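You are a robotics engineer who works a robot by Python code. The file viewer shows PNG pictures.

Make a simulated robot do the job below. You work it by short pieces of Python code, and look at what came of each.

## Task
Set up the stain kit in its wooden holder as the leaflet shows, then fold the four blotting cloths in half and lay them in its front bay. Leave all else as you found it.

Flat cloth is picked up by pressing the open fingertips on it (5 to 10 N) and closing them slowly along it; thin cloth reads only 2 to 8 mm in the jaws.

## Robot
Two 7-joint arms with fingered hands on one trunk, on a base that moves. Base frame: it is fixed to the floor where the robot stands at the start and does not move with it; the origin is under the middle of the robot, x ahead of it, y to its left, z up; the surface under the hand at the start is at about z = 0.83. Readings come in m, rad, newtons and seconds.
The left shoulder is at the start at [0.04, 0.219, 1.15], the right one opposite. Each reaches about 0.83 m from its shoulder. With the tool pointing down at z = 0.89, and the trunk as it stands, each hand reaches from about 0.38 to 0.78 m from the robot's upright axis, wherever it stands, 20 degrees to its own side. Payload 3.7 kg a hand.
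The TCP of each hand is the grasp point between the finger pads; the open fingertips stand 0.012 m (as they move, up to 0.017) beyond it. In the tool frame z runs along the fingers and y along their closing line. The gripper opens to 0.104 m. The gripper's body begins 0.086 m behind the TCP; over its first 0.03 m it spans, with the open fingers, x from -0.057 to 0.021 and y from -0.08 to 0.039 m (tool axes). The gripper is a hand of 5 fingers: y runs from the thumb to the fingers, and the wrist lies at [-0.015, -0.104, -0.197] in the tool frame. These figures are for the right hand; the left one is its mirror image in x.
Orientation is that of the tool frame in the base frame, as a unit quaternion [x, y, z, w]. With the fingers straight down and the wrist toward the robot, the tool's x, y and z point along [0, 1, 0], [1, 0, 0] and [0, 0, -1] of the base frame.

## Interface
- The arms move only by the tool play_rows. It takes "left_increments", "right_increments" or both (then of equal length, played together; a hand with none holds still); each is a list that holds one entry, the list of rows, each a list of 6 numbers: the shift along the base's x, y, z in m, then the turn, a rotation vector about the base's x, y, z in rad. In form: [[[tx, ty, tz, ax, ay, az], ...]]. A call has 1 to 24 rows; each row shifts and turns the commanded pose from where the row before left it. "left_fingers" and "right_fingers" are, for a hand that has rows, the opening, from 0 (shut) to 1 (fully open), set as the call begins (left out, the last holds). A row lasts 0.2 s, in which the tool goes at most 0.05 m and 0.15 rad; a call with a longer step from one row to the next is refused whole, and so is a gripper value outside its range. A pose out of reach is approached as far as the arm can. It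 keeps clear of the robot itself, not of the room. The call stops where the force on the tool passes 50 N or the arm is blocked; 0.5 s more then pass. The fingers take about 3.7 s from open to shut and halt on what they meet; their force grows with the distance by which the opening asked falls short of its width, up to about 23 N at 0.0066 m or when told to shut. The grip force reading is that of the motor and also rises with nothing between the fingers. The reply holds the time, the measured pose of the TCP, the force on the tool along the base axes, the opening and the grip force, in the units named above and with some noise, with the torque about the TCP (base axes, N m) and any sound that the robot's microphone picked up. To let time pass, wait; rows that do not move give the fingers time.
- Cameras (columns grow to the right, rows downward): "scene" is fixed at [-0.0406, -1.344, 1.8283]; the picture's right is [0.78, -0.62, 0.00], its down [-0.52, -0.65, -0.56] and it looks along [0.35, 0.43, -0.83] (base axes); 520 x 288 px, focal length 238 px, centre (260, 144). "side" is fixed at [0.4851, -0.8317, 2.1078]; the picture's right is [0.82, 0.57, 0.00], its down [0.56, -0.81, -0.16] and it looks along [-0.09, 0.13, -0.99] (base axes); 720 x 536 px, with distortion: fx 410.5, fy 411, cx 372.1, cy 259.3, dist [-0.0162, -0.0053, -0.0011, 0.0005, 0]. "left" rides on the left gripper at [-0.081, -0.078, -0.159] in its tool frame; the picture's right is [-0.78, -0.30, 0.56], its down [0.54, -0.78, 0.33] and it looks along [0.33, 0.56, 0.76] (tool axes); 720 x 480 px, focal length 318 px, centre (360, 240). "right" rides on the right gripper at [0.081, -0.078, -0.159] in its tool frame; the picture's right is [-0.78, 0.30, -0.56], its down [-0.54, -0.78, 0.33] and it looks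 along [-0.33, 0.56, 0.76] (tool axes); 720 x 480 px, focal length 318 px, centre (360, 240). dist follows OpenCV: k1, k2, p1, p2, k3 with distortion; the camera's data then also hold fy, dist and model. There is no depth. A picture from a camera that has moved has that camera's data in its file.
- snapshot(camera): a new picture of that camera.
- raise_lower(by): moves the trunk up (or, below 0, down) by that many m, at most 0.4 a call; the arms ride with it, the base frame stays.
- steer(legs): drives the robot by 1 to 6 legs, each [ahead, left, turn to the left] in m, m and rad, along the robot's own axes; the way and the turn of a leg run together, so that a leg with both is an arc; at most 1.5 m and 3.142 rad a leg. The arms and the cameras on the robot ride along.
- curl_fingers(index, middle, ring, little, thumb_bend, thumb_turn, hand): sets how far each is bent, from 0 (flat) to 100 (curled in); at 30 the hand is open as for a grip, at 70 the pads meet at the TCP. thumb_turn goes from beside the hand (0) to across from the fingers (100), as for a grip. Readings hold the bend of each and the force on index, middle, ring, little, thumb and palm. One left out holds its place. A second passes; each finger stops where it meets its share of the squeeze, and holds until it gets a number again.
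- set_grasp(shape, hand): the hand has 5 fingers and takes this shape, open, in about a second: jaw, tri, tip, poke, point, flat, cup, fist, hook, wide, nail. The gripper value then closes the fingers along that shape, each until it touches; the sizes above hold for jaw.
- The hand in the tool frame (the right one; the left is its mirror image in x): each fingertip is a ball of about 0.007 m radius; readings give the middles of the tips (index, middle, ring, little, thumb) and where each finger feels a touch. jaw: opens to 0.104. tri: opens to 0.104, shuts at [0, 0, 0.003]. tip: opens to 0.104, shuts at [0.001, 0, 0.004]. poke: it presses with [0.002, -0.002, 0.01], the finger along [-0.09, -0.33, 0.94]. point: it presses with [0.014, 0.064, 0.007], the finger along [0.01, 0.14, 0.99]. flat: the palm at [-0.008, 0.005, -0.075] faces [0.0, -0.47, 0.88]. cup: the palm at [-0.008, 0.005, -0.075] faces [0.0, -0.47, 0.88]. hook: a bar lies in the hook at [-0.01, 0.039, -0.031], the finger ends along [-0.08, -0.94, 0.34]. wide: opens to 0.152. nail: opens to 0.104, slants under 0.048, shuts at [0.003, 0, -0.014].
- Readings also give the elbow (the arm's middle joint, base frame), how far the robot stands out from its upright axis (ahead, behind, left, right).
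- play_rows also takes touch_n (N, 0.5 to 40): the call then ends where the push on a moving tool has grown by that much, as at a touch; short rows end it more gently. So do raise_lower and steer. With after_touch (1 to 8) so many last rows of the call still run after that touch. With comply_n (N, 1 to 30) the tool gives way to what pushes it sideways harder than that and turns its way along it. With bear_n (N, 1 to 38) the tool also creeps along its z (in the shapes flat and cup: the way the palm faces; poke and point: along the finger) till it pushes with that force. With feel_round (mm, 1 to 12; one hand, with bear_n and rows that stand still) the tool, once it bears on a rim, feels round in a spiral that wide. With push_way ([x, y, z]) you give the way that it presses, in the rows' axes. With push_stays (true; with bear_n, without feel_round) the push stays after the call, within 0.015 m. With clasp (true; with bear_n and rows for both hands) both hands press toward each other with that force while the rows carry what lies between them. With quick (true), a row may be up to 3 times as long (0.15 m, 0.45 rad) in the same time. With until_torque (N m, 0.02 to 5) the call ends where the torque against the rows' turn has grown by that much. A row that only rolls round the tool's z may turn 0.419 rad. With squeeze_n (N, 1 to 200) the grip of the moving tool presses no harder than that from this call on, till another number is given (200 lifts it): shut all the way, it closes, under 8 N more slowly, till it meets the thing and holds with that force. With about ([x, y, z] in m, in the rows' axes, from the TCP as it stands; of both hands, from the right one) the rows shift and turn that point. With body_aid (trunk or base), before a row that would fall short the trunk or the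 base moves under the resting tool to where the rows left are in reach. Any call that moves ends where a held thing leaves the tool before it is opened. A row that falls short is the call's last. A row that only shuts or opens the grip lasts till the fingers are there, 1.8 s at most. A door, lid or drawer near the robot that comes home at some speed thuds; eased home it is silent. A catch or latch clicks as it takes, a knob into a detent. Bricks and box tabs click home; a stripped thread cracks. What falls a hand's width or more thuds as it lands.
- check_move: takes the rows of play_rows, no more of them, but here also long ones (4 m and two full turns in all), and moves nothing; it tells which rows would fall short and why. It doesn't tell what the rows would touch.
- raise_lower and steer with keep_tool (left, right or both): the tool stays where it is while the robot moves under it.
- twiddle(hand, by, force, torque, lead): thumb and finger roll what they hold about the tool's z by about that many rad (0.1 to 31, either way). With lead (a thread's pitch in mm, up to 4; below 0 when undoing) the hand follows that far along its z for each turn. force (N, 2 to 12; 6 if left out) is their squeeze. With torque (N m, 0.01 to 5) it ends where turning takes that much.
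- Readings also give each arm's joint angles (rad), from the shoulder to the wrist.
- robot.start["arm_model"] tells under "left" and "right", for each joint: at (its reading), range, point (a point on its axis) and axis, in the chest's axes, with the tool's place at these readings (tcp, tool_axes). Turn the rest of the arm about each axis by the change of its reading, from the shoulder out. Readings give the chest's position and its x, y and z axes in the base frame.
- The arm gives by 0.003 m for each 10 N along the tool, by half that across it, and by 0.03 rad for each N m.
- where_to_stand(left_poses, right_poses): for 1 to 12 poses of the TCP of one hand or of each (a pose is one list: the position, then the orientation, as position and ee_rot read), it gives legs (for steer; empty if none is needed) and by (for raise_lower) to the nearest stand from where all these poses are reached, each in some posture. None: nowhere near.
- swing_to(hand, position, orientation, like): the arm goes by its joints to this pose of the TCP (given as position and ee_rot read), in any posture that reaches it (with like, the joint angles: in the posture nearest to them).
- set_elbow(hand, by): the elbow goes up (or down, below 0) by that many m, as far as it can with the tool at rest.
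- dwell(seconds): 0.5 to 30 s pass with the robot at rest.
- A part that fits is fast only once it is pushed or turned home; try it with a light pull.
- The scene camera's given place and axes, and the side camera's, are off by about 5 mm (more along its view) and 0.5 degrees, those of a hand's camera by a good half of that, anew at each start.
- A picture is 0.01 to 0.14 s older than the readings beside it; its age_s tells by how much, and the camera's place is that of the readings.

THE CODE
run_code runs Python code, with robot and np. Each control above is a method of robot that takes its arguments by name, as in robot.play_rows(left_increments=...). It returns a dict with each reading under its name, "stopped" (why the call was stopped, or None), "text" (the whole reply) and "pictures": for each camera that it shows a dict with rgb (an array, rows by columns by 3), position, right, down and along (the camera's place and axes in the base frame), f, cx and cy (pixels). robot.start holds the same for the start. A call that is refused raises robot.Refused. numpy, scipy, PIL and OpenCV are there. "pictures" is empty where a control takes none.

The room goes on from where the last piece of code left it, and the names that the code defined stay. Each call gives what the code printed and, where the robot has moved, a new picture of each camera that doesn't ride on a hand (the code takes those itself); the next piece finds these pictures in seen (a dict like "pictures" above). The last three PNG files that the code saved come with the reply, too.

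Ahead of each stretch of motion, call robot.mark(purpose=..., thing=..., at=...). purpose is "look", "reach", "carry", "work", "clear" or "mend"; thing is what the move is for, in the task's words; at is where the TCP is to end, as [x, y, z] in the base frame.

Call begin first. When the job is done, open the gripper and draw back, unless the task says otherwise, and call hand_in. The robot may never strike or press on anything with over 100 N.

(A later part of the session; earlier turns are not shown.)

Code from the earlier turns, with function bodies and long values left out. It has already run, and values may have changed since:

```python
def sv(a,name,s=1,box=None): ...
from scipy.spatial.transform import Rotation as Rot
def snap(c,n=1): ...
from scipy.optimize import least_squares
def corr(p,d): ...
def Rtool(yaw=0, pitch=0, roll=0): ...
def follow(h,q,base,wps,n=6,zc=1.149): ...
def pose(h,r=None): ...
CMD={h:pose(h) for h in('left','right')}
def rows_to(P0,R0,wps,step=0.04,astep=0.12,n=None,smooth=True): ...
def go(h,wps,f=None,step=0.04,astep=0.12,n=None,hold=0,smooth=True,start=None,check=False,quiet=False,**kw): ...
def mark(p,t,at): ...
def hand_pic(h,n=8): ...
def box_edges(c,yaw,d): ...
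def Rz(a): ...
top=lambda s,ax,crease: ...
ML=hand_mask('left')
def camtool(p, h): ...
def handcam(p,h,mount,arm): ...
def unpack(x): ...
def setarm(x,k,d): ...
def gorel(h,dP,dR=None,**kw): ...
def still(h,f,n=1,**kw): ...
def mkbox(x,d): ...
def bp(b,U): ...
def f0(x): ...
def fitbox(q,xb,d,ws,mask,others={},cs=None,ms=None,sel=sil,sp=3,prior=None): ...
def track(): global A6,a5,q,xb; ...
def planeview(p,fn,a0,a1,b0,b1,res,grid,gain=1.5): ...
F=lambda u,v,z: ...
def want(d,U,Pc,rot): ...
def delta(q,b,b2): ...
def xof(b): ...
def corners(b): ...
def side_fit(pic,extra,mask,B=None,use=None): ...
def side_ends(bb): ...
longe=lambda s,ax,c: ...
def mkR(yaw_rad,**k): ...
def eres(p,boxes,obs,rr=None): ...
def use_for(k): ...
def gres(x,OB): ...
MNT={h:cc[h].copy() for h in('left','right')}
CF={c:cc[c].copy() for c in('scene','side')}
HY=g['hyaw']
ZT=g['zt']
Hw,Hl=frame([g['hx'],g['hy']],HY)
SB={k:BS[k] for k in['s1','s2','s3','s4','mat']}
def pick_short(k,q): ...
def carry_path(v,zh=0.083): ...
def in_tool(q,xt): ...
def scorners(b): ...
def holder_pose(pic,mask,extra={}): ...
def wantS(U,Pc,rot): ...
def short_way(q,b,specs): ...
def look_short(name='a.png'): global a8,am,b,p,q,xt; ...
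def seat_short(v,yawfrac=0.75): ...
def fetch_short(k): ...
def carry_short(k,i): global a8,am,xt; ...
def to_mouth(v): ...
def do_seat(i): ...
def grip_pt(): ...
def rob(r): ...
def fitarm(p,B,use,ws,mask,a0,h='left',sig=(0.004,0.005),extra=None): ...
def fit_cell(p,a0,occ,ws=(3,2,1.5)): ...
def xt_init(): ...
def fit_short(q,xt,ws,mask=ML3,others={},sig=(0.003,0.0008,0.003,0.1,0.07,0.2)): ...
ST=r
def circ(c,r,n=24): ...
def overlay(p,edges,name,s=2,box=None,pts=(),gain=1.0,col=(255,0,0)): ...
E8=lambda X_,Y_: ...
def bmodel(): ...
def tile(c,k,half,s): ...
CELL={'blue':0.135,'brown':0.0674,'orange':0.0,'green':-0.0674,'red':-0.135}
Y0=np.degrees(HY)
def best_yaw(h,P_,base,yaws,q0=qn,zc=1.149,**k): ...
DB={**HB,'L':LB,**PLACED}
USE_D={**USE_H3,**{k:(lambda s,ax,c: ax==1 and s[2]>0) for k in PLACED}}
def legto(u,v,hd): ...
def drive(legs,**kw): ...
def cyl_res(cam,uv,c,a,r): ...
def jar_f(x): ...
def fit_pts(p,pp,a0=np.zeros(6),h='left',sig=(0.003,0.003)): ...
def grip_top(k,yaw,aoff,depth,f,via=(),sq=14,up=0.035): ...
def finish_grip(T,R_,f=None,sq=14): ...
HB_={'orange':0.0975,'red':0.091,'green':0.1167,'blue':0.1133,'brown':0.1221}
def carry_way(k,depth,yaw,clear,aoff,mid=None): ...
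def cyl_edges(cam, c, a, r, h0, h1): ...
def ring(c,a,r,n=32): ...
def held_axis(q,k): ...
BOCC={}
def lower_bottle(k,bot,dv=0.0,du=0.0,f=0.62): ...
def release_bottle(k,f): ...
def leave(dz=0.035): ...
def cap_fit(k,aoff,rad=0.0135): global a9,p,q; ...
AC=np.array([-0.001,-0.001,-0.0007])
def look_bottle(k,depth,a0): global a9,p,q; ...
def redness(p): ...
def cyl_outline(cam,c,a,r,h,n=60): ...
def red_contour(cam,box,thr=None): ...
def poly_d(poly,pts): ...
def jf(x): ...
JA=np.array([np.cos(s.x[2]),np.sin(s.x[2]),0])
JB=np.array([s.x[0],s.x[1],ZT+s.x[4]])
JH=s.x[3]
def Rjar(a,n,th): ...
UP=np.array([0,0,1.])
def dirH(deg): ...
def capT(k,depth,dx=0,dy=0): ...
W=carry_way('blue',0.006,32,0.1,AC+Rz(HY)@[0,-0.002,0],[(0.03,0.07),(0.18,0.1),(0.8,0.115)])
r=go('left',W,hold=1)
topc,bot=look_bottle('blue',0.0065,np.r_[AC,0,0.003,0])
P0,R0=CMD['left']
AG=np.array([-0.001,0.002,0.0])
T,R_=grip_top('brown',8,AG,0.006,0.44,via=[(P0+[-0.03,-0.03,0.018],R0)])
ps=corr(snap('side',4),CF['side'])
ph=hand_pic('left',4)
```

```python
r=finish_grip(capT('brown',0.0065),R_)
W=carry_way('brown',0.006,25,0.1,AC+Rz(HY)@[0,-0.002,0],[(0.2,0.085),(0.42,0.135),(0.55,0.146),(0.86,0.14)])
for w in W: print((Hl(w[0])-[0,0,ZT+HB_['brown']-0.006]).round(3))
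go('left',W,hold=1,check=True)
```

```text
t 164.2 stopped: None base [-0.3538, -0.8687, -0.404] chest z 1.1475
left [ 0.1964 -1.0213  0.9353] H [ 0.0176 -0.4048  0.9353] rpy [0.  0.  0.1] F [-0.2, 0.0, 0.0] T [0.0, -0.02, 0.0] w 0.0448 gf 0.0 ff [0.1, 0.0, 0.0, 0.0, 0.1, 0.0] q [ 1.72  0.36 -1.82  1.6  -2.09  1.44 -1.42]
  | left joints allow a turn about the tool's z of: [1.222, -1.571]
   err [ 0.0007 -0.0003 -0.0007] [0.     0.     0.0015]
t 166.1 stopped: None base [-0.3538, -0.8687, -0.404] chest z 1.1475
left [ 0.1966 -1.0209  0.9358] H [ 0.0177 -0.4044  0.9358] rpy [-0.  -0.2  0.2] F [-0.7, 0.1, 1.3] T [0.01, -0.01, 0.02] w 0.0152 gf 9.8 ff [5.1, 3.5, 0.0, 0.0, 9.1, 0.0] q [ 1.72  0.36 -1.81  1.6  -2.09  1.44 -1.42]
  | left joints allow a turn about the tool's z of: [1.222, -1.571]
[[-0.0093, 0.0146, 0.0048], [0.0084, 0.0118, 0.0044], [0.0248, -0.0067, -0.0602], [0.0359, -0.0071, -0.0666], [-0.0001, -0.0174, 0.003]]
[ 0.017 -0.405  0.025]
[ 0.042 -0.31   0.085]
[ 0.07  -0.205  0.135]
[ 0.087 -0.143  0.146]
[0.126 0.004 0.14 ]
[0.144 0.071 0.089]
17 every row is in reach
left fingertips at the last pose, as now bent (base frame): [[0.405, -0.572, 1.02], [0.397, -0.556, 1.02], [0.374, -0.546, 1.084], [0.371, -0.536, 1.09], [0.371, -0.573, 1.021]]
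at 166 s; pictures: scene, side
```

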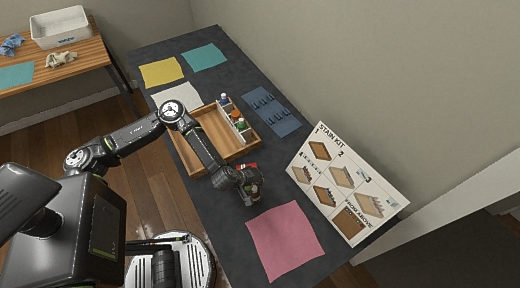

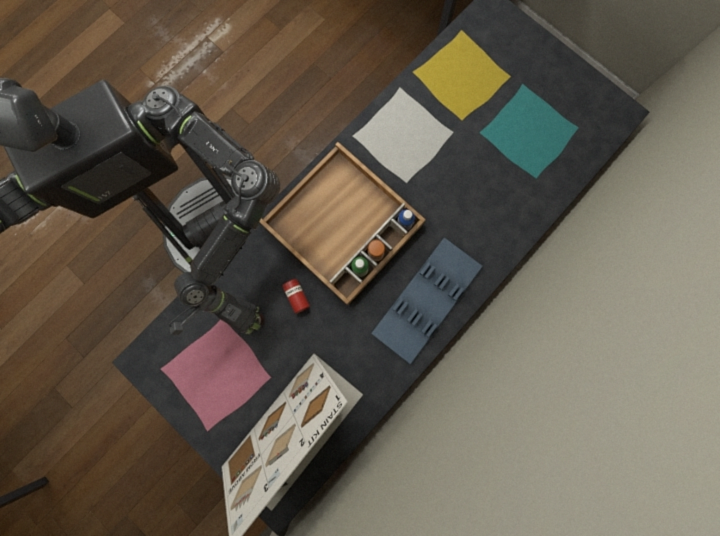

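```python
hang=HB_['brown']-0.006
y1=Y0+25
Tend=W[-1][0]
W2=[W[0],(F(0.03,-0.335,0.085+hang),Rtool(y1*0.2)),(F(0.05,-0.15,0.10+hang),Rtool(y1*0.55)),(F(0.072,0.015,0.10+hang),Rtool(y1*0.88)),(F(0.10,0.062,0.098+hang),Rtool(y1*0.97)),W[-1]]
go('left',W2,hold=1,check=True)
mark('carry','brown bottle',F(0.1433,CELL['brown'],0.009+hang))
r=go('left',W2,hold=1)
topc,bot=look_bottle('brown',0.0065,np.r_[AC,0,0.003,0])
```

```text
17 every row is in reach
left fingertips at the last pose, as now bent (base frame): [[0.405, -0.572, 1.02], [0.397, -0.556, 1.02], [0.374, -0.546, 1.084], [0.371, -0.536, 1.09], [0.371, -0.573, 1.021]]
t 170.7 stopped: None base [-0.3538, -0.8687, -0.404] chest z 1.1491
left [ 0.3879 -0.5687  1.0243] H [0.1442 0.0701 1.0243] rpy [ 0.   0.  16.8] F [0.2, 0.3, -2.0] T [-0.03, 0.03, -0.02] w 0.0133 gf 13.8 ff [8.8, 5.4, 0.1, 0.0, 12.8, 0.1] q [ 1.87  1.16 -1.78  1.2  -1.93  1.2  -2.35]
  | left joints allow a turn about the tool's z of: [0.349, -1.222]
   err [-0.     -0.0005 -0.0002] [ 0.      0.     -0.0028]
 arm [-0.0012 -0.0017 -0.0022 -0.004   0.0047 -0.0014] 227 0.38
 grip [-0.0028 -0.0014  0.003 ] 0.01654969194030091 top [142.6  64.9 209.1] bottom [142.   64.4  87. ]
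at 171 s; pictures: scene, side, a.png
```

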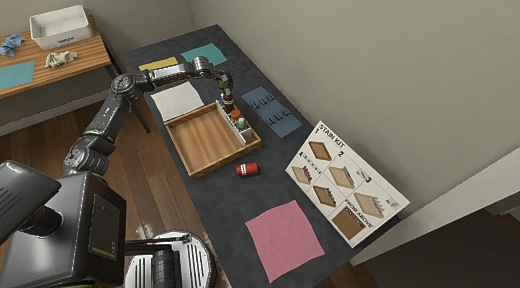

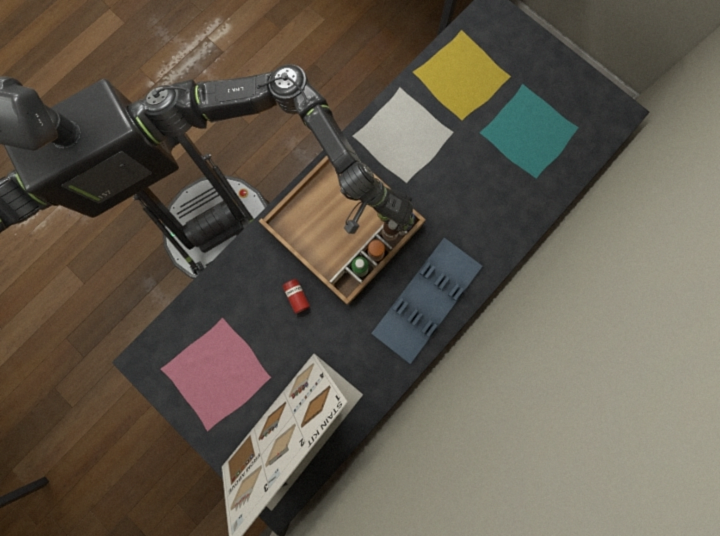

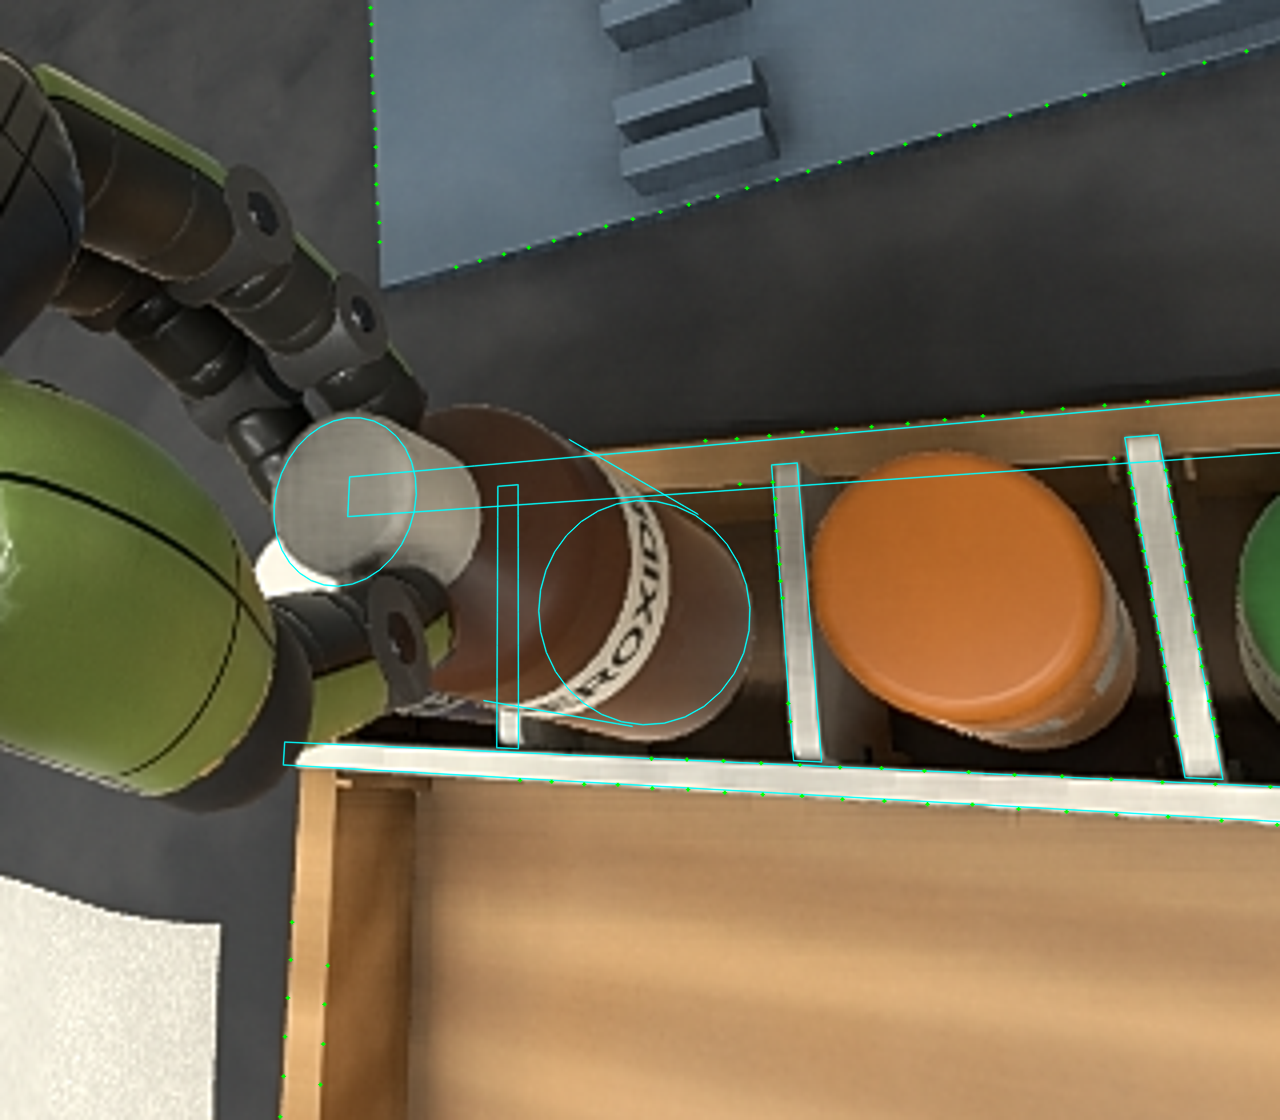

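```python
ok=lower_bottle('brown',bot,dv=0.001,du=0.002); print(ok)
```

```text
t 172.0 stopped: None base [-0.3538, -0.8687, -0.404] chest z 1.1491
left [ 0.3915 -0.5646  1.0021] H [0.1472 0.0746 1.0021] rpy [-0.   0.3 17.1] F [-0.3, 0.0, -2.2] T [0.0, -0.04, -0.01] w 0.0141 gf 14.4 ff [9.9, 3.8, 0.0, 0.0, 13.3, 0.1] q [ 1.83  1.16 -1.78  1.18 -1.93  1.16 -2.34]
  | left joints allow a turn about the tool's z of: [0.349, -1.222]
   err [-0.0002  0.0001 -0.0004] [-0.002   0.004   0.0016]
t 173.3 stopped: None base [-0.3538, -0.8687, -0.404] chest z 1.1478
left [ 0.392  -0.5642  0.9544] H [0.1476 0.0751 0.9544] rpy [ 0.1  0.1 17. ] F [0.1, 0.1, -2.2] T [-0.02, -0.01, 0.0] w 0.0141 gf 14.3 ff [9.8, 4.0, 0.0, 0.0, 13.4, 0.0] q [ 1.78  1.16 -1.87  1.2  -1.93  1.04 -2.27]
  | left joints allow a turn about the tool's z of: [0.349, -1.222]
   err [ 0.0003  0.0005 -0.0011] [ 0.0012  0.0016 -0.    ]
t 174.6 stopped: stopped in row 4 (left hand): the force on the tool changed by as much as was asked; the commanded pose now lies on the row's line, as far along as the tool got base [-0.3538, -0.8687, -0.404] chest z 1.1478
left [ 0.3918 -0.5649  0.9467] H [0.1475 0.0744 0.9467] rpy [ 0.1  0.1 17. ] F [0.2, 0.1, -1.9] T [-0.01, 0.0, -0.01] w 0.0137 gf 13.9 ff [10.7, 6.0, 0.0, 0.0, 13.5, 0.0] q [ 1.76  1.16 -1.87  1.2  -1.94  1.02 -2.26]
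  | left joints allow a turn about the tool's z of: [0.349, -1.222] | stopped in row 4 (left hand): the force on the tool changed by as much as was asked; the commanded pose now lies on the row's line, as far along as the tool got
   sank 0.07780074258007319 of 0.07803239725061174
True
at 175 s; pictures: scene, side
```

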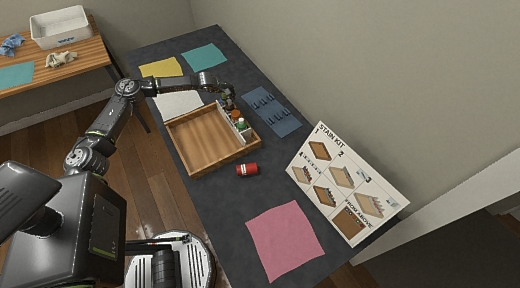

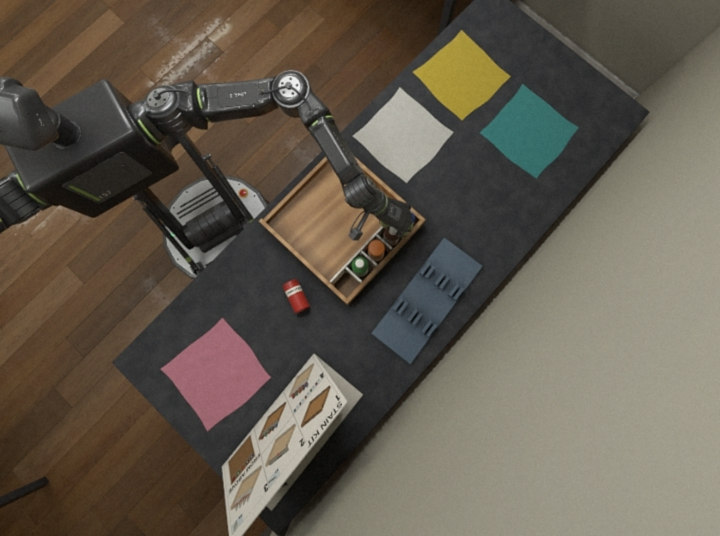

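```python
release_bottle('brown',0.42)
ps=corr(snap('side',6),CF['side'])
print('JB',Hl(JB),'JA',JA,'JH',JH)
overlay(ps,ring(JB,JA,0.025)+ring(JB+JH*JA,JA,0.025)+cyl_edges(ps,JB,JA,0.025,0,JH),'a.png',10,(260,260,330,330),col=(0,255,255),gain=1.3)
R1=Rjar(JA,UP,30); G1=JB+(JH-0.0145)*JA-0.0035*R1[:,2]
print(R1.round(3),Hl(G1)-[0,0,ZT])
print(Rot.from_matrix(R1@Rtool().T).as_euler('xyz',degrees=True))
for phi in (-10,-15,-20,-30):
    R2=Rjar(UP,dirH(phi-90),30); print(phi,R2.round(2).tolist(),Rot.from_matrix(R2@Rtool().T).as_euler('xyz',degrees=True), np.degrees(Rot.from_matrix(R2@R1.T).magnitude()))
```

```text
t 176.1 stopped: None base [-0.3538, -0.8687, -0.404] chest z 1.1478
left [ 0.3916 -0.5646  0.9476] H [0.1473 0.0746 0.9476] rpy [ 0.1  0.1 17. ] F [0.0, 0.1, 0.0] T [-0.02, 0.0, -0.01] w 0.0429 gf 0.0 ff [0.0, 0.1, 0.0, 0.1, 0.0, 0.0] q [ 1.76  1.16 -1.87  1.2  -1.94  1.03 -2.26]
  | left joints allow a turn about the tool's z of: [0.349, -1.222]
JB [ 0.0962 -0.2824  0.8449] JA [-0.8781  0.4785  0.    ] JH 0.09385956040463066
[[-0.76   0.478  0.439]
 [ 0.414  0.878 -0.239]
 [-0.5    0.    -0.866]] [ 0.0203 -0.2539  0.0282]
[-30.       0.      61.4155]
-10 [[0.15, 0.95, 0.27], [0.48, -0.31, 0.82], [0.87, 0.0, -0.5]] [ 60.       0.     -18.0046] 114.09163371604504
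-15 [[0.2, 0.92, 0.34], [0.46, -0.39, 0.8], [0.87, 0.0, -0.5]] [ 60.       0.     -23.0046] 116.83248571135319
-20 [[0.23, 0.88, 0.41], [0.44, -0.47, 0.76], [0.87, 0.0, -0.5]] [ 60.       0.     -28.0046] 119.6657895639001
-30 [[0.31, 0.79, 0.53], [0.39, -0.62, 0.68], [0.87, 0.0, -0.5]] [ 60.       0.     -38.0046] 125.57981267079649
at 176 s; pictures: scene, side, a.png
```

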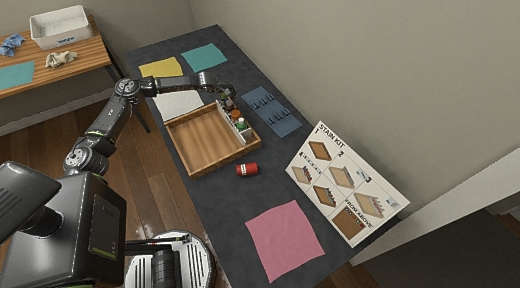

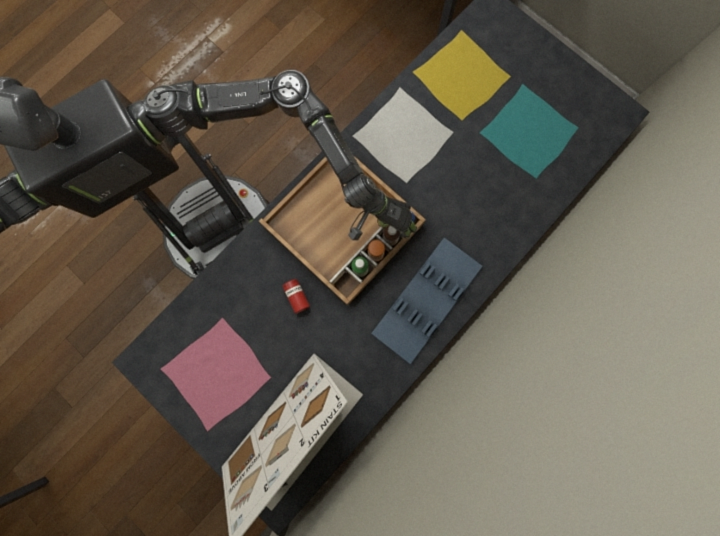

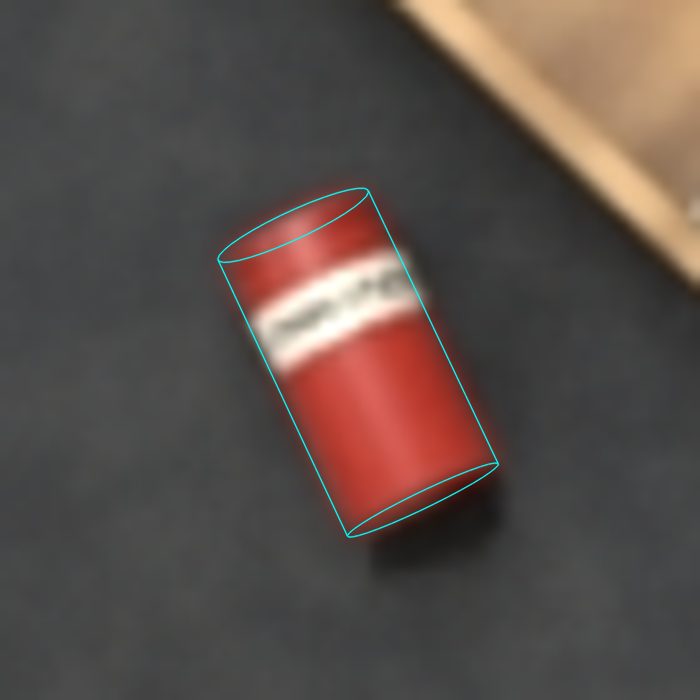

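```python
P0,R0=CMD['left']
def Rmix(Ra,Rb,s): return Rot.from_rotvec(Rot.from_matrix(Rb@Ra.T).as_rotvec()*s).as_matrix()@Ra
HV=G1+[0,0,0.055]
W=[(P0+[0,0,0.04],R0),(F(0.10,0.03,0.19),Rmix(R0,R1,0.12)),(F(0.03,-0.17,0.165),Rmix(R0,R1,0.75)),(HV+[0,0,0.03],R1),(HV,R1)]
go('left',W,check=True)
print(DB['wB'],DB['L'])
R2=Rjar(UP,dirH(-15-90),30); G2=F(0.1433,-0.135,0.009+JH-0.0145)-0.0035*R2[:,2]
q0=np.array(ST['left_joint angles']); bs=ST['robot x, y, heading']
for o in follow('left',q0,bs,[(i,w) for i,w in enumerate(W)]+[('G1',(G1,R1)),('up',(G1+[0,0,0.1],R1)),('hv2',(G2+[0,0,0.09],R2)),('G2',(G2,R2))]): print(o[0],o[1].round(2),round(o[2],4),round(o[3],2),Hl(o[4]).round(2))
```

```text
13 every row is in reach
left fingertips at the last pose, as now bent (base frame): [[0.243, -0.851, 0.904], [0.23, -0.844, 0.895], [0.173, -0.854, 0.939], [0.161, -0.85, 0.939], [0.207, -0.899, 0.9]]
(array([ 0.4145, -0.6432,  0.8459]), array([[ 0.9903,  0.1393,  0.    ],
       [-0.1393,  0.9903, -0.    ],
       [-0.    ,  0.    ,  1.    ]]), [np.float64(0.011789543359430808), np.float64(0.33121303243411454), np.float64(0.05240309232603926)]) (array([ 0.3431, -0.6332,  0.8637]), array([[ 0.9903,  0.1393,  0.    ],
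       [-0.1393,  0.9903, -0.    ],
       [-0.    ,  0.    ,  1.    ]]), [np.float64(0.005545222834806655), np.float64(0.32919068021130654), 0.0698])
0 [ 1.7   1.15 -1.65  1.18 -1.99  1.16 -2.33] 0.0 0.67 [-0.24  0.11  1.17]
1 [ 1.72  1.26 -1.59  1.54 -2.09  1.33 -2.02] 0.0 0.68 [-0.27  0.13  1.17]
2 [ 1.76  0.95 -1.78  2.01 -2.23  1.72 -0.7 ] 0.0 0.29 [-0.2   0.06  1.18]
3 [ 1.81  0.58 -2.05  1.91 -2.14  1.68 -0.13] 0.0 0.3 [-0.15 -0.04  1.21]
4 [ 1.77  0.56 -2.1   1.89 -2.18  1.63 -0.08] 0.0 0.35 [-0.15 -0.05  1.19]
G1 [ 1.63  0.54 -2.12  1.82 -2.29  1.6  -0.03] 0.0 0.38 [-0.14 -0.06  1.16]
up [ 1.87  0.58 -2.07  1.92 -2.09  1.67 -0.13] 0.0 0.34 [-0.16 -0.04  1.22]
hv2 [ 1.91  0.54 -2.25  1.49 -2.38  1.43 -2.38] 0.0 0.31 [-0.16 -0.05  1.23]
G2 [ 1.7   0.52 -2.24  1.4  -2.51  1.41 -2.26] 0.0 0.33 [-0.14 -0.06  1.17]
at 176 s; pictures: scene, side
```

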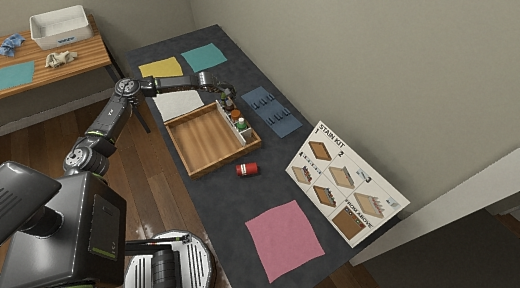

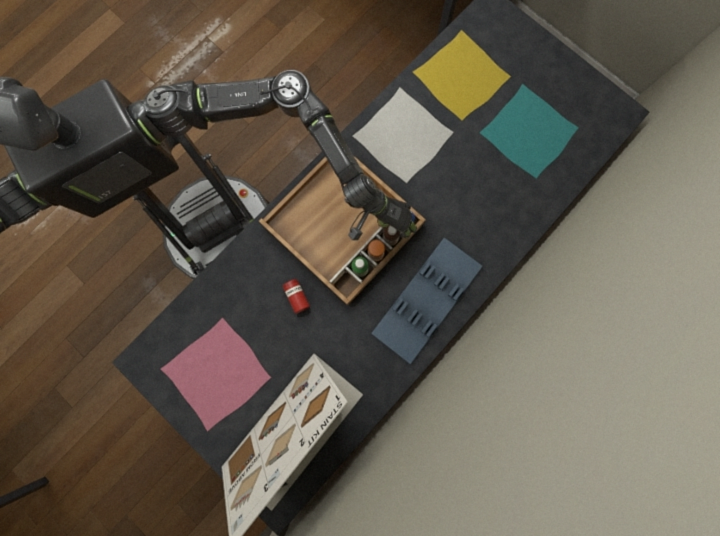

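```python
mark('mend','red jar',G1)
r=go('left',W,f=0.68,hold=1,astep=0.10)
p=hand_pic('left',6); q=handcam(p,'left',MNT['left'],np.r_[AC,0,0,0])
overlay(q,ring(JB,JA,0.025)+ring(JB+JH*JA,JA,0.025)+cyl_edges(q,JB,JA,0.025,0,JH)+[e_ for j in ['wR','wB','L'] if j in DB for e_ in box_edges(*DB[j])],'a.png',2,col=(0,255,255),gain=1.2)
print(DB.keys(), r['left_fingertips'])
```

```text
t 179.8 stopped: None base [-0.3538, -0.8687, -0.404] chest z 1.1483
left [ 0.2208 -0.8723  0.9028] H [ 0.021  -0.2538  0.9028] rpy [-30.1   0.3  61.6] F [0.1, 0.2, 0.2] T [-0.04, 0.05, -0.02] w 0.0729 gf 0.1 ff [0.0, 0.0, 0.1, 0.0, 0.0, 0.0] q [ 1.57  0.65 -1.84  1.91 -2.33  1.79 -0.2 ]
  | left joints allow a turn about the tool's z of: [0.873, -3.84]
   err [ 0.0007 -0.0001 -0.0001] [-0.0053  0.0009  0.0036]
dict_keys(['wL', 'wR', 'wB', 'wF', 'floor', 'L', 'd0', 'd1', 'd2', 'd3']) [[-0.0086, 0.043, 0.0044], [0.0093, 0.0422, 0.0041], [0.0249, -0.0071, -0.0547], [0.0364, -0.0081, -0.0619], [-0.0003, -0.0434, 0.0028]]
at 180 s; pictures: scene, side, a.png
```

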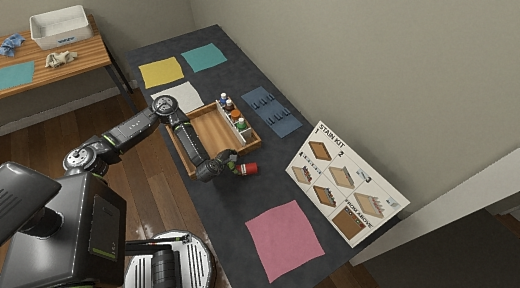

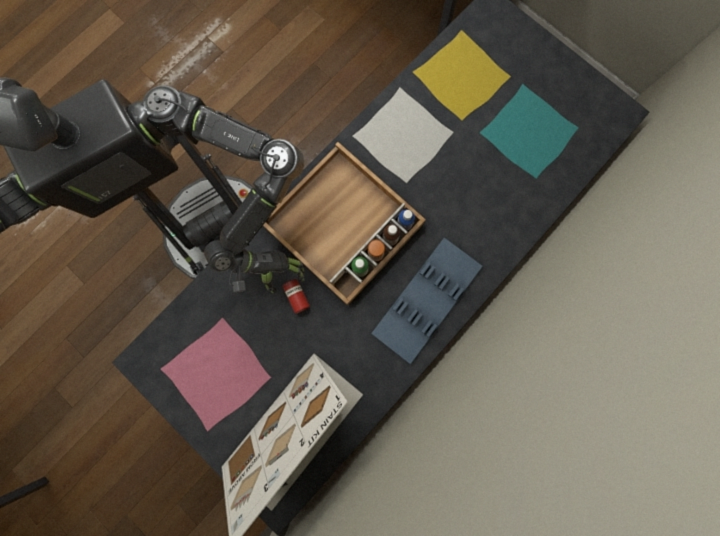

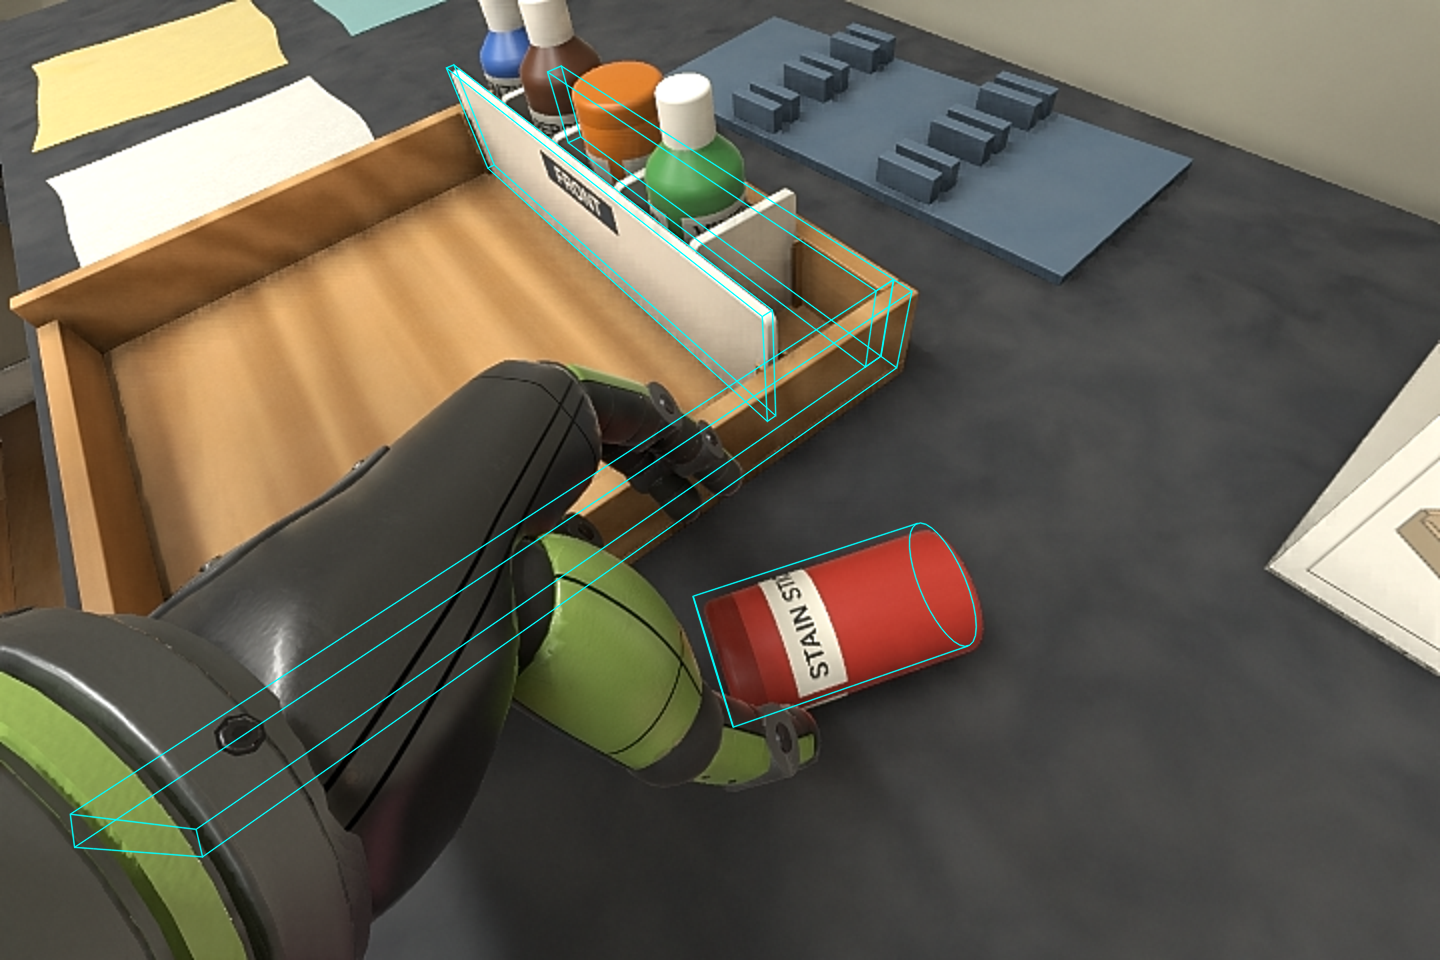

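```python
occ={'jar':(JB+JA*JH/2,Rz(np.radians(151.4)),[0.10,0.056,0.056]),**BOCC}
a9,q,ob,e=fitarm(p,{**DB,**SB},{**USE_D,'mat':top},[6,4,3,2,1.5],ML,np.r_[AC,0,0,0],sig=(0.004,0.004),extra=occ); print(a9,len(ob),np.median(abs(e)))
cont=red_contour(q,(345,255,500,360))
cont=np.array([c for c in cont if not(c[1]>340 and c[0]<425)])
def jres(x):
    a=Rz(x[2])[:,0]; c=np.array([x[0],x[1],ZT+x[4]])
    return np.r_[poly_d(cont,cyl_outline(q,c,a,x[4],x[3])),(x[4]-0.0248)/0.0005]
```

```text
[ 0.0021  0.0024 -0.0021  0.0048  0.0062  0.0042] 290 0.15660280913918945
at 180 s; pictures: none, as the robot has not moved
```

```python
def jres(x):
    a=Rz(x[2])[:,0]; c=np.array([x[0],x[1],ZT+x[4]])
    return np.r_[rob(poly_d(cyl_outline(q,c,a,x[4],x[3]),cont)),(x[4]-0.0248)/0.0005]
s=least_squares(jres,[JB[0],JB[1],np.radians(151.4),JH,0.0248],x_scale=[0.01,0.01,0.1,0.01,0.01],diff_step=None,jac='3-point',method='trf')
# numeric robustness: Nelder-Mead polish
from scipy.optimize import minimize
sc=np.array([0.002,0.002,0.02,0.002,0.001]); x0=np.array([JB[0],JB[1],np.radians(151.4),JH,0.0248])
m=minimize(lambda y:(jres(x0+y*sc)**2).sum(),np.zeros(5),method='Nelder-Mead',options=dict(initial_simplex=np.vstack([np.zeros(5),np.eye(5)]),maxiter=1500,xatol=1e-3,fatol=1e-3))
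x=x0+m.x*sc; print(x,np.degrees(x[2]),m.fun,len(cont))
JB2=np.array([x[0],x[1],ZT+x[4]]); JA2=Rz(x[2])[:,0]; JH2=x[3]
print(Hl(JB2),Hl(JB2+JH2*JA2),Hl(JB),Hl(JB+JH*JA))
overlay(q,ring(JB2,JA2,x[4])+ring(JB2+JH2*JA2,JA2,x[4])+cyl_edges(q,JB2,JA2,x[4],0,JH2)+[e_ for j in ['wR','wB','L'] if j in DB for e_ in box_edges(*DB[j])],'a.png',5,(280,170,520,400),pts=list(cont),col=(0,255,255),gain=1.3)
```

```text
[ 0.2949 -0.9109  2.6465  0.0937  0.0245] 151.63199324045902 4.0186344434730525 185
[ 0.0998 -0.2817  0.8442] [ 0.0119 -0.2491  0.8442] [ 0.0962 -0.2824  0.8449] [ 0.0083 -0.2494  0.8449]
at 180 s; pictures: a.png
```

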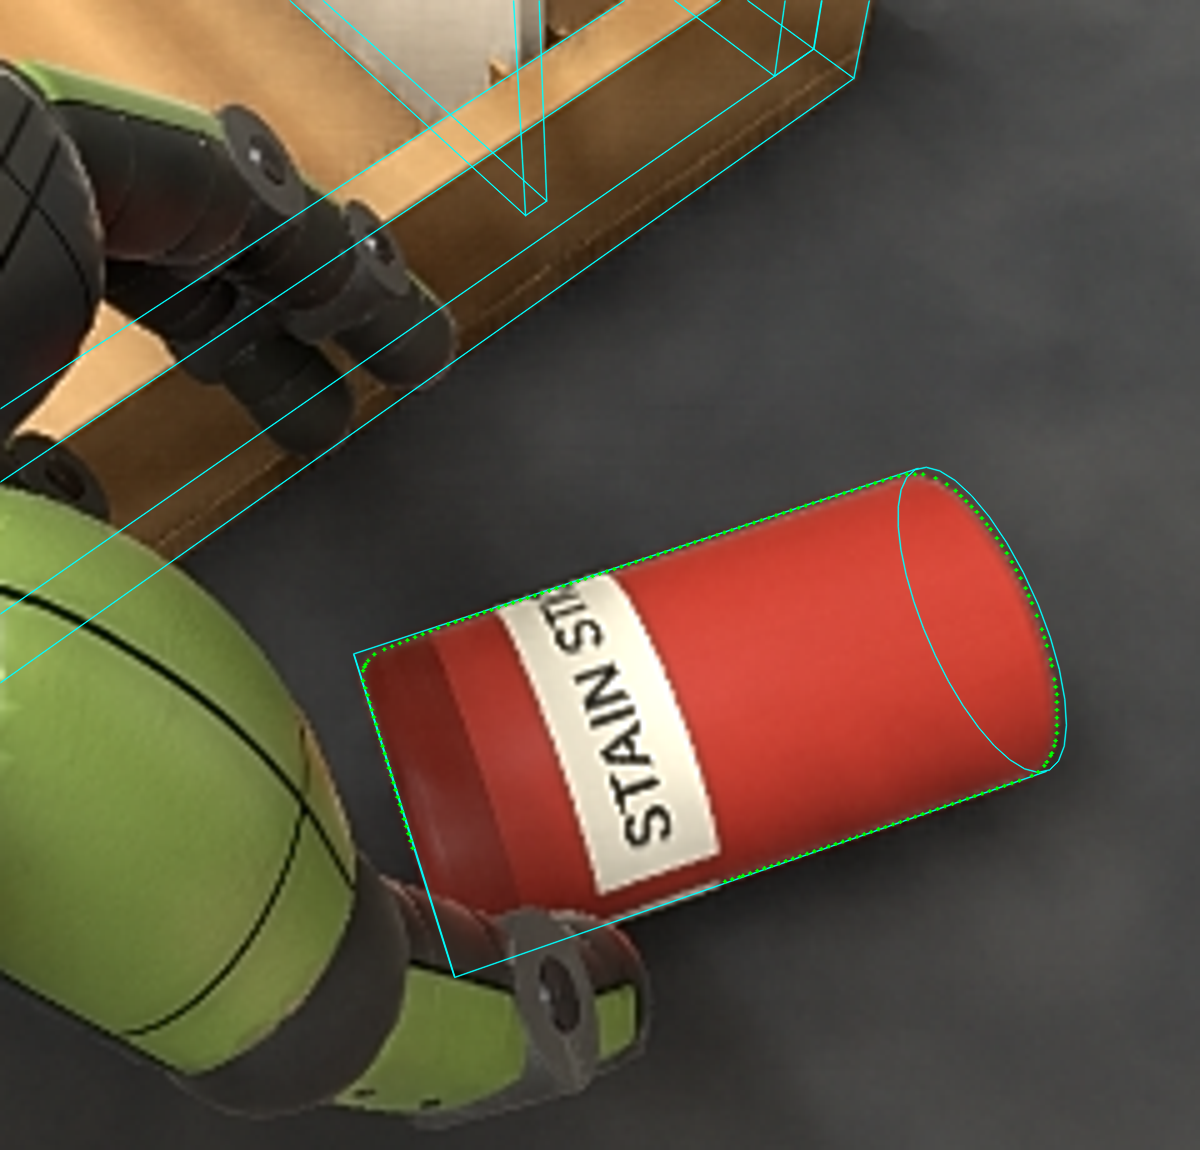

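```python
JB,JA,JH=JB2,JA2,JH2; GD=0.0152
G1t=JB+(JH-GD)*JA-0.0035*R1[:,2]
T=pose('left')[0]+(G1t-q['P']); print(T,Hl(T)-[0,0,ZT])
r=go('left',[(T+[0,0,0.02],R1),(T,R1)],step=0.02,touch_n=5)
if not r['stopped']:
    r=still('left',0,squeeze_n=18); print(r['left_fingertips'])
    if min(r['left_finger forces'][0],r['left_finger forces'][1],r['left_finger forces'][4])<3: r=still('left',0,n=2); print(r['left_fingertips'])
p=hand_pic('left',4); sv(p['rgb']*1.3,'a.png',4,(280,170,560,420))
```

```text
[ 0.2231 -0.8745  0.8496] [ 0.0236 -0.2557  0.0299]
t 182.3 stopped: None base [-0.3538, -0.8687, -0.404] chest z 1.1483
left [ 0.2227 -0.8739  0.8494] H [ 0.0231 -0.2552  0.8494] rpy [-30.    0.2  61.5] F [0.2, 0.1, -0.3] T [-0.02, 0.0, -0.01] w 0.0729 gf 0.0 ff [0.1, 0.0, 0.1, 0.0, 0.0, 0.0] q [ 1.47  0.61 -1.89  1.83 -2.41  1.72 -0.15]
  | left joints allow a turn about the tool's z of: [0.873, -4.538]
   err [-0.0004  0.0006 -0.0002] [-0.0024  0.0022  0.0021]
t 184.4 stopped: None base [-0.3538, -0.8687, -0.404] chest z 1.1484
left [ 0.2226 -0.8741  0.8504] H [ 0.023  -0.2554  0.8504] rpy [-30.1   0.3  61.5] F [0.6, 0.0, 0.8] T [-0.02, 0.02, -0.01] w 0.0389 gf 17.4 ff [7.8, 9.3, 0.1, 0.0, 17.1, 0.0] q [ 1.47  0.61 -1.89  1.83 -2.41  1.72 -0.15]
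  | left joints allow a turn about the tool's z of: [0.873, -4.538]
[[-0.0093, 0.0254, 0.0032], [0.0091, 0.0252, 0.0043], [0.0246, -0.0073, -0.06], [0.0362, -0.0067, -0.066], [-0.0011, -0.0324, 0.0026]]
at 184 s; pictures: scene, side, a.png
```

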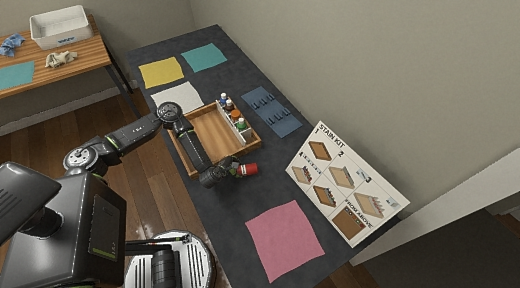

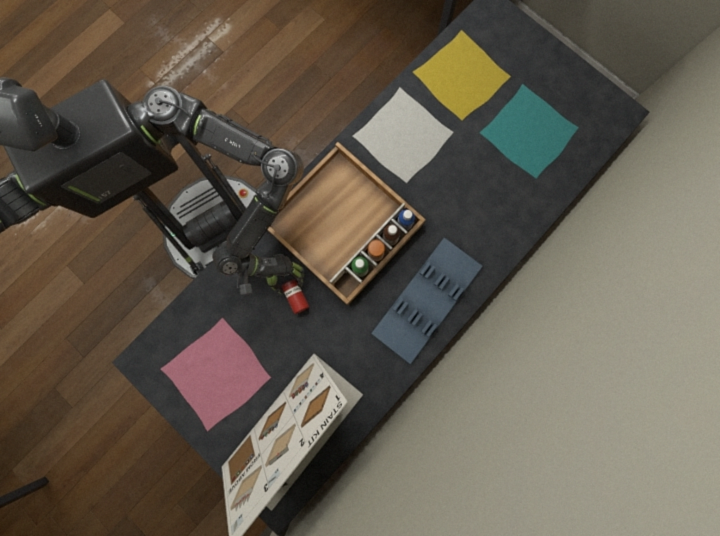

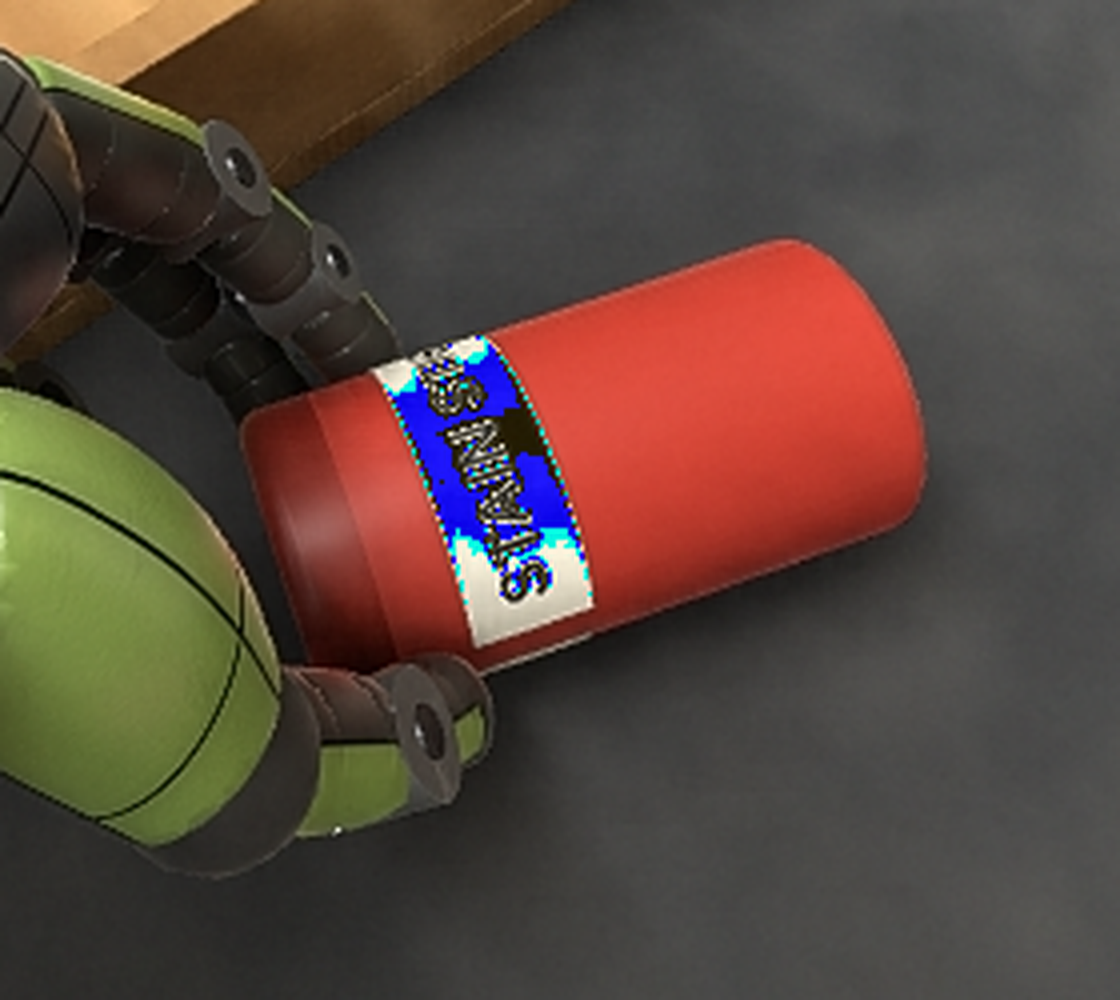

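```python
P0,R0=CMD['left']
R2=Rjar(UP,dirH(-17-90),30)
aT=R1.T@JA; cT=np.array([0,-0.0035,0.0035]); botT=cT-(JH-GD)*aT
H2=F(0.1433,-0.135,0.090)-R2@botT-np.array([0.0,0.001,-0.002])
W=[(P0+[0,0,0.03],R1),(P0+[0.01,-0.005,0.085],Rmix(R1,R2,0.2)),(F(0.085,-0.225,0.16),Rmix(R1,R2,0.7)),(F(0.125,-0.17,0.173),R2),(H2,R2)]
rows,end=rows_to(P0,R0,W,0.04,0.115); P_,Rr=P0.copy(),R0.copy()
for rw in rows:
    P_=P_+rw[:3]; Rr=Rot.from_rotvec(rw[3:]).as_matrix()@Rr
    print((Hl(P_)-[0,0,ZT]).round(3),'bot',(Hl(P_+Rr@botT)-[0,0,ZT]).round(3),'cam',(Hl(P_+Rr@[-0.081,-0.078,-0.159])-[0,0,ZT]).round(3),'wrist',(Hl(P_+Rr@[0.015,-0.104,-0.197])-[0,0,ZT]).round(3))
go('left',W,astep=0.115,check=True)
```

```text
[ 0.024 -0.256  0.051] bot [ 0.098 -0.287  0.048] cam [-0.013 -0.325  0.23 ] wrist [-0.117 -0.314  0.215]
[ 0.026 -0.256  0.072] bot [ 0.098 -0.291  0.064] cam [-0.008 -0.336  0.246] wrist [-0.113 -0.318  0.235]
[ 0.029 -0.257  0.087] bot [ 0.098 -0.296  0.073] cam [-0.004 -0.349  0.255] wrist [-0.107 -0.324  0.251]
[ 0.032 -0.258  0.102] bot [ 0.098 -0.3    0.082] cam [-0.    -0.362  0.264] wrist [-0.102 -0.33   0.265]
[ 0.035 -0.259  0.116] bot [ 0.098 -0.302  0.09 ] cam [ 0.002 -0.373  0.27 ] wrist [-0.097 -0.336  0.278]
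[ 0.04  -0.255  0.12 ] bot [ 0.099 -0.3    0.089] cam [ 0.007 -0.38   0.266] wrist [-0.09  -0.337  0.282]
[ 0.046 -0.251  0.125] bot [ 0.1   -0.297  0.087] cam [ 0.01  -0.386  0.262] wrist [-0.083 -0.339  0.285]
[ 0.052 -0.248  0.13 ] bot [ 0.101 -0.293  0.086] cam [ 0.012 -0.39   0.256] wrist [-0.077 -0.34   0.288]
[ 0.057 -0.244  0.135] bot [ 0.102 -0.288  0.086] cam [ 0.013 -0.394  0.251] wrist [-0.071 -0.341  0.29 ]
[ 0.063 -0.24   0.14 ] bot [ 0.103 -0.283  0.085] cam [ 0.013 -0.397  0.245] wrist [-0.065 -0.342  0.292]
[ 0.068 -0.236  0.145] bot [ 0.103 -0.277  0.085] cam [ 0.013 -0.398  0.239] wrist [-0.06  -0.343  0.294]
[ 0.074 -0.233  0.15 ] bot [ 0.104 -0.27   0.085] cam [ 0.011 -0.398  0.233] wrist [-0.055 -0.343  0.295]
[ 0.079 -0.229  0.155] bot [ 0.104 -0.262  0.086] cam [ 0.01  -0.396  0.226] wrist [-0.051 -0.343  0.296]
[ 0.085 -0.225  0.16 ] bot [ 0.105 -0.254  0.088] cam [ 0.007 -0.393  0.22 ] wrist [-0.047 -0.342  0.296]
[ 0.092 -0.215  0.162] bot [ 0.108 -0.239  0.087] cam [ 0.006 -0.383  0.212] wrist [-0.042 -0.335  0.294]
[ 0.099 -0.205  0.165] bot [ 0.11  -0.224  0.087] cam [ 0.005 -0.371  0.204] wrist [-0.037 -0.327  0.292]
[ 0.107 -0.195  0.167] bot [ 0.113 -0.208  0.088] cam [ 0.003 -0.357  0.197] wrist [-0.033 -0.319  0.29 ]
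[ 0.114 -0.185  0.169] bot [ 0.117 -0.191  0.089] cam [ 0.001 -0.342  0.191] wrist [-0.028 -0.31   0.288]
[ 0.121 -0.175  0.172] bot [ 0.121 -0.175  0.091] cam [-0.001 -0.326  0.185] wrist [-0.024 -0.301  0.286]
[ 0.136 -0.154  0.173] bot [ 0.134 -0.151  0.092] cam [ 0.009 -0.302  0.182] wrist [-0.011 -0.28   0.284]
[ 0.146 -0.14   0.172] bot [ 0.143 -0.136  0.092] cam [ 0.019 -0.287  0.182] wrist [-0.002 -0.265  0.284]
21 every row is in reach
left fingertips at the last pose, as now bent (base frame): [[0.382, -0.788, 0.982], [0.386, -0.78, 0.997], [0.337, -0.809, 1.043], [0.337, -0.809, 1.056], [0.332, -0.761, 0.989]]
at 184 s; pictures: scene, side
```

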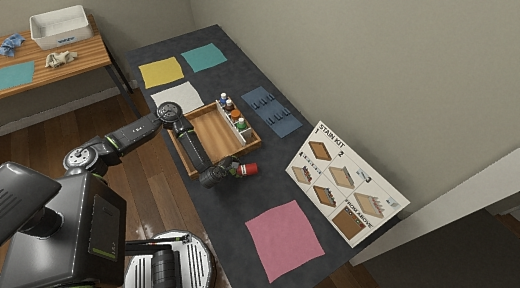

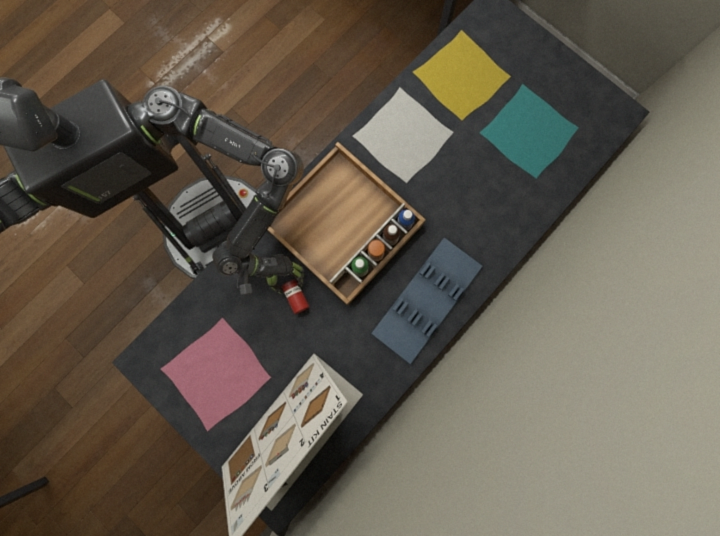

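```python
W=[(P0+[0,0,0.03],R1),(P0+[0.01,-0.005,0.085],Rmix(R1,R2,0.2)),(F(0.09,-0.225,0.168),Rmix(R1,R2,0.7)),(F(0.13,-0.172,0.182),R2),(H2,R2)]
mark('carry','red jar',F(0.1433,-0.135,0.09))
r=go('left',W,astep=0.115,hold=1); print(r['left_fingertips'])
p=hand_pic('left',6); q=handcam(p,'left',MNT['left'],np.r_[AC,0,0,0])
bt=q['P']+q['R']@botT; ax=q['R']@aT
overlay(q,ring(bt,ax,0.0245)+ring(bt+JH*ax,ax,0.0245)+cyl_edges(q,bt,ax,0.0245,0,JH)+[e_ for j in ['wR','wB','L','d3','d0'] if j in DB for e_ in box_edges(*DB[j])],'a.png',2,col=(0,255,255),gain=1.1)
```

```text
t 189.3 stopped: None base [-0.3538, -0.8687, -0.404] chest z 1.1483
left [ 0.361  -0.7758  0.9921] H [ 0.1464 -0.1388  0.9921] rpy [ 60.1   0.1 -24.9] F [0.2, 0.2, -1.1] T [-0.05, 0.0, -0.01] w 0.0377 gf 18.3 ff [8.1, 9.3, 0.0, 0.0, 17.2, 0.0] q [ 1.92  0.56 -2.28  1.51 -2.4   1.4  -2.37]
  | left joints allow a turn about the tool's z of: [0.524, -1.745]
   err [0.0009 0.0009 0.0001] [0.0019 0.0001 0.0024]
[[-0.0084, 0.024, 0.0041], [0.0091, 0.0252, 0.0043], [0.0252, -0.0038, -0.0658], [0.0373, -0.0067, -0.0708], [-0.0011, -0.0324, 0.0026]]
at 189 s; pictures: scene, side, a.png
```

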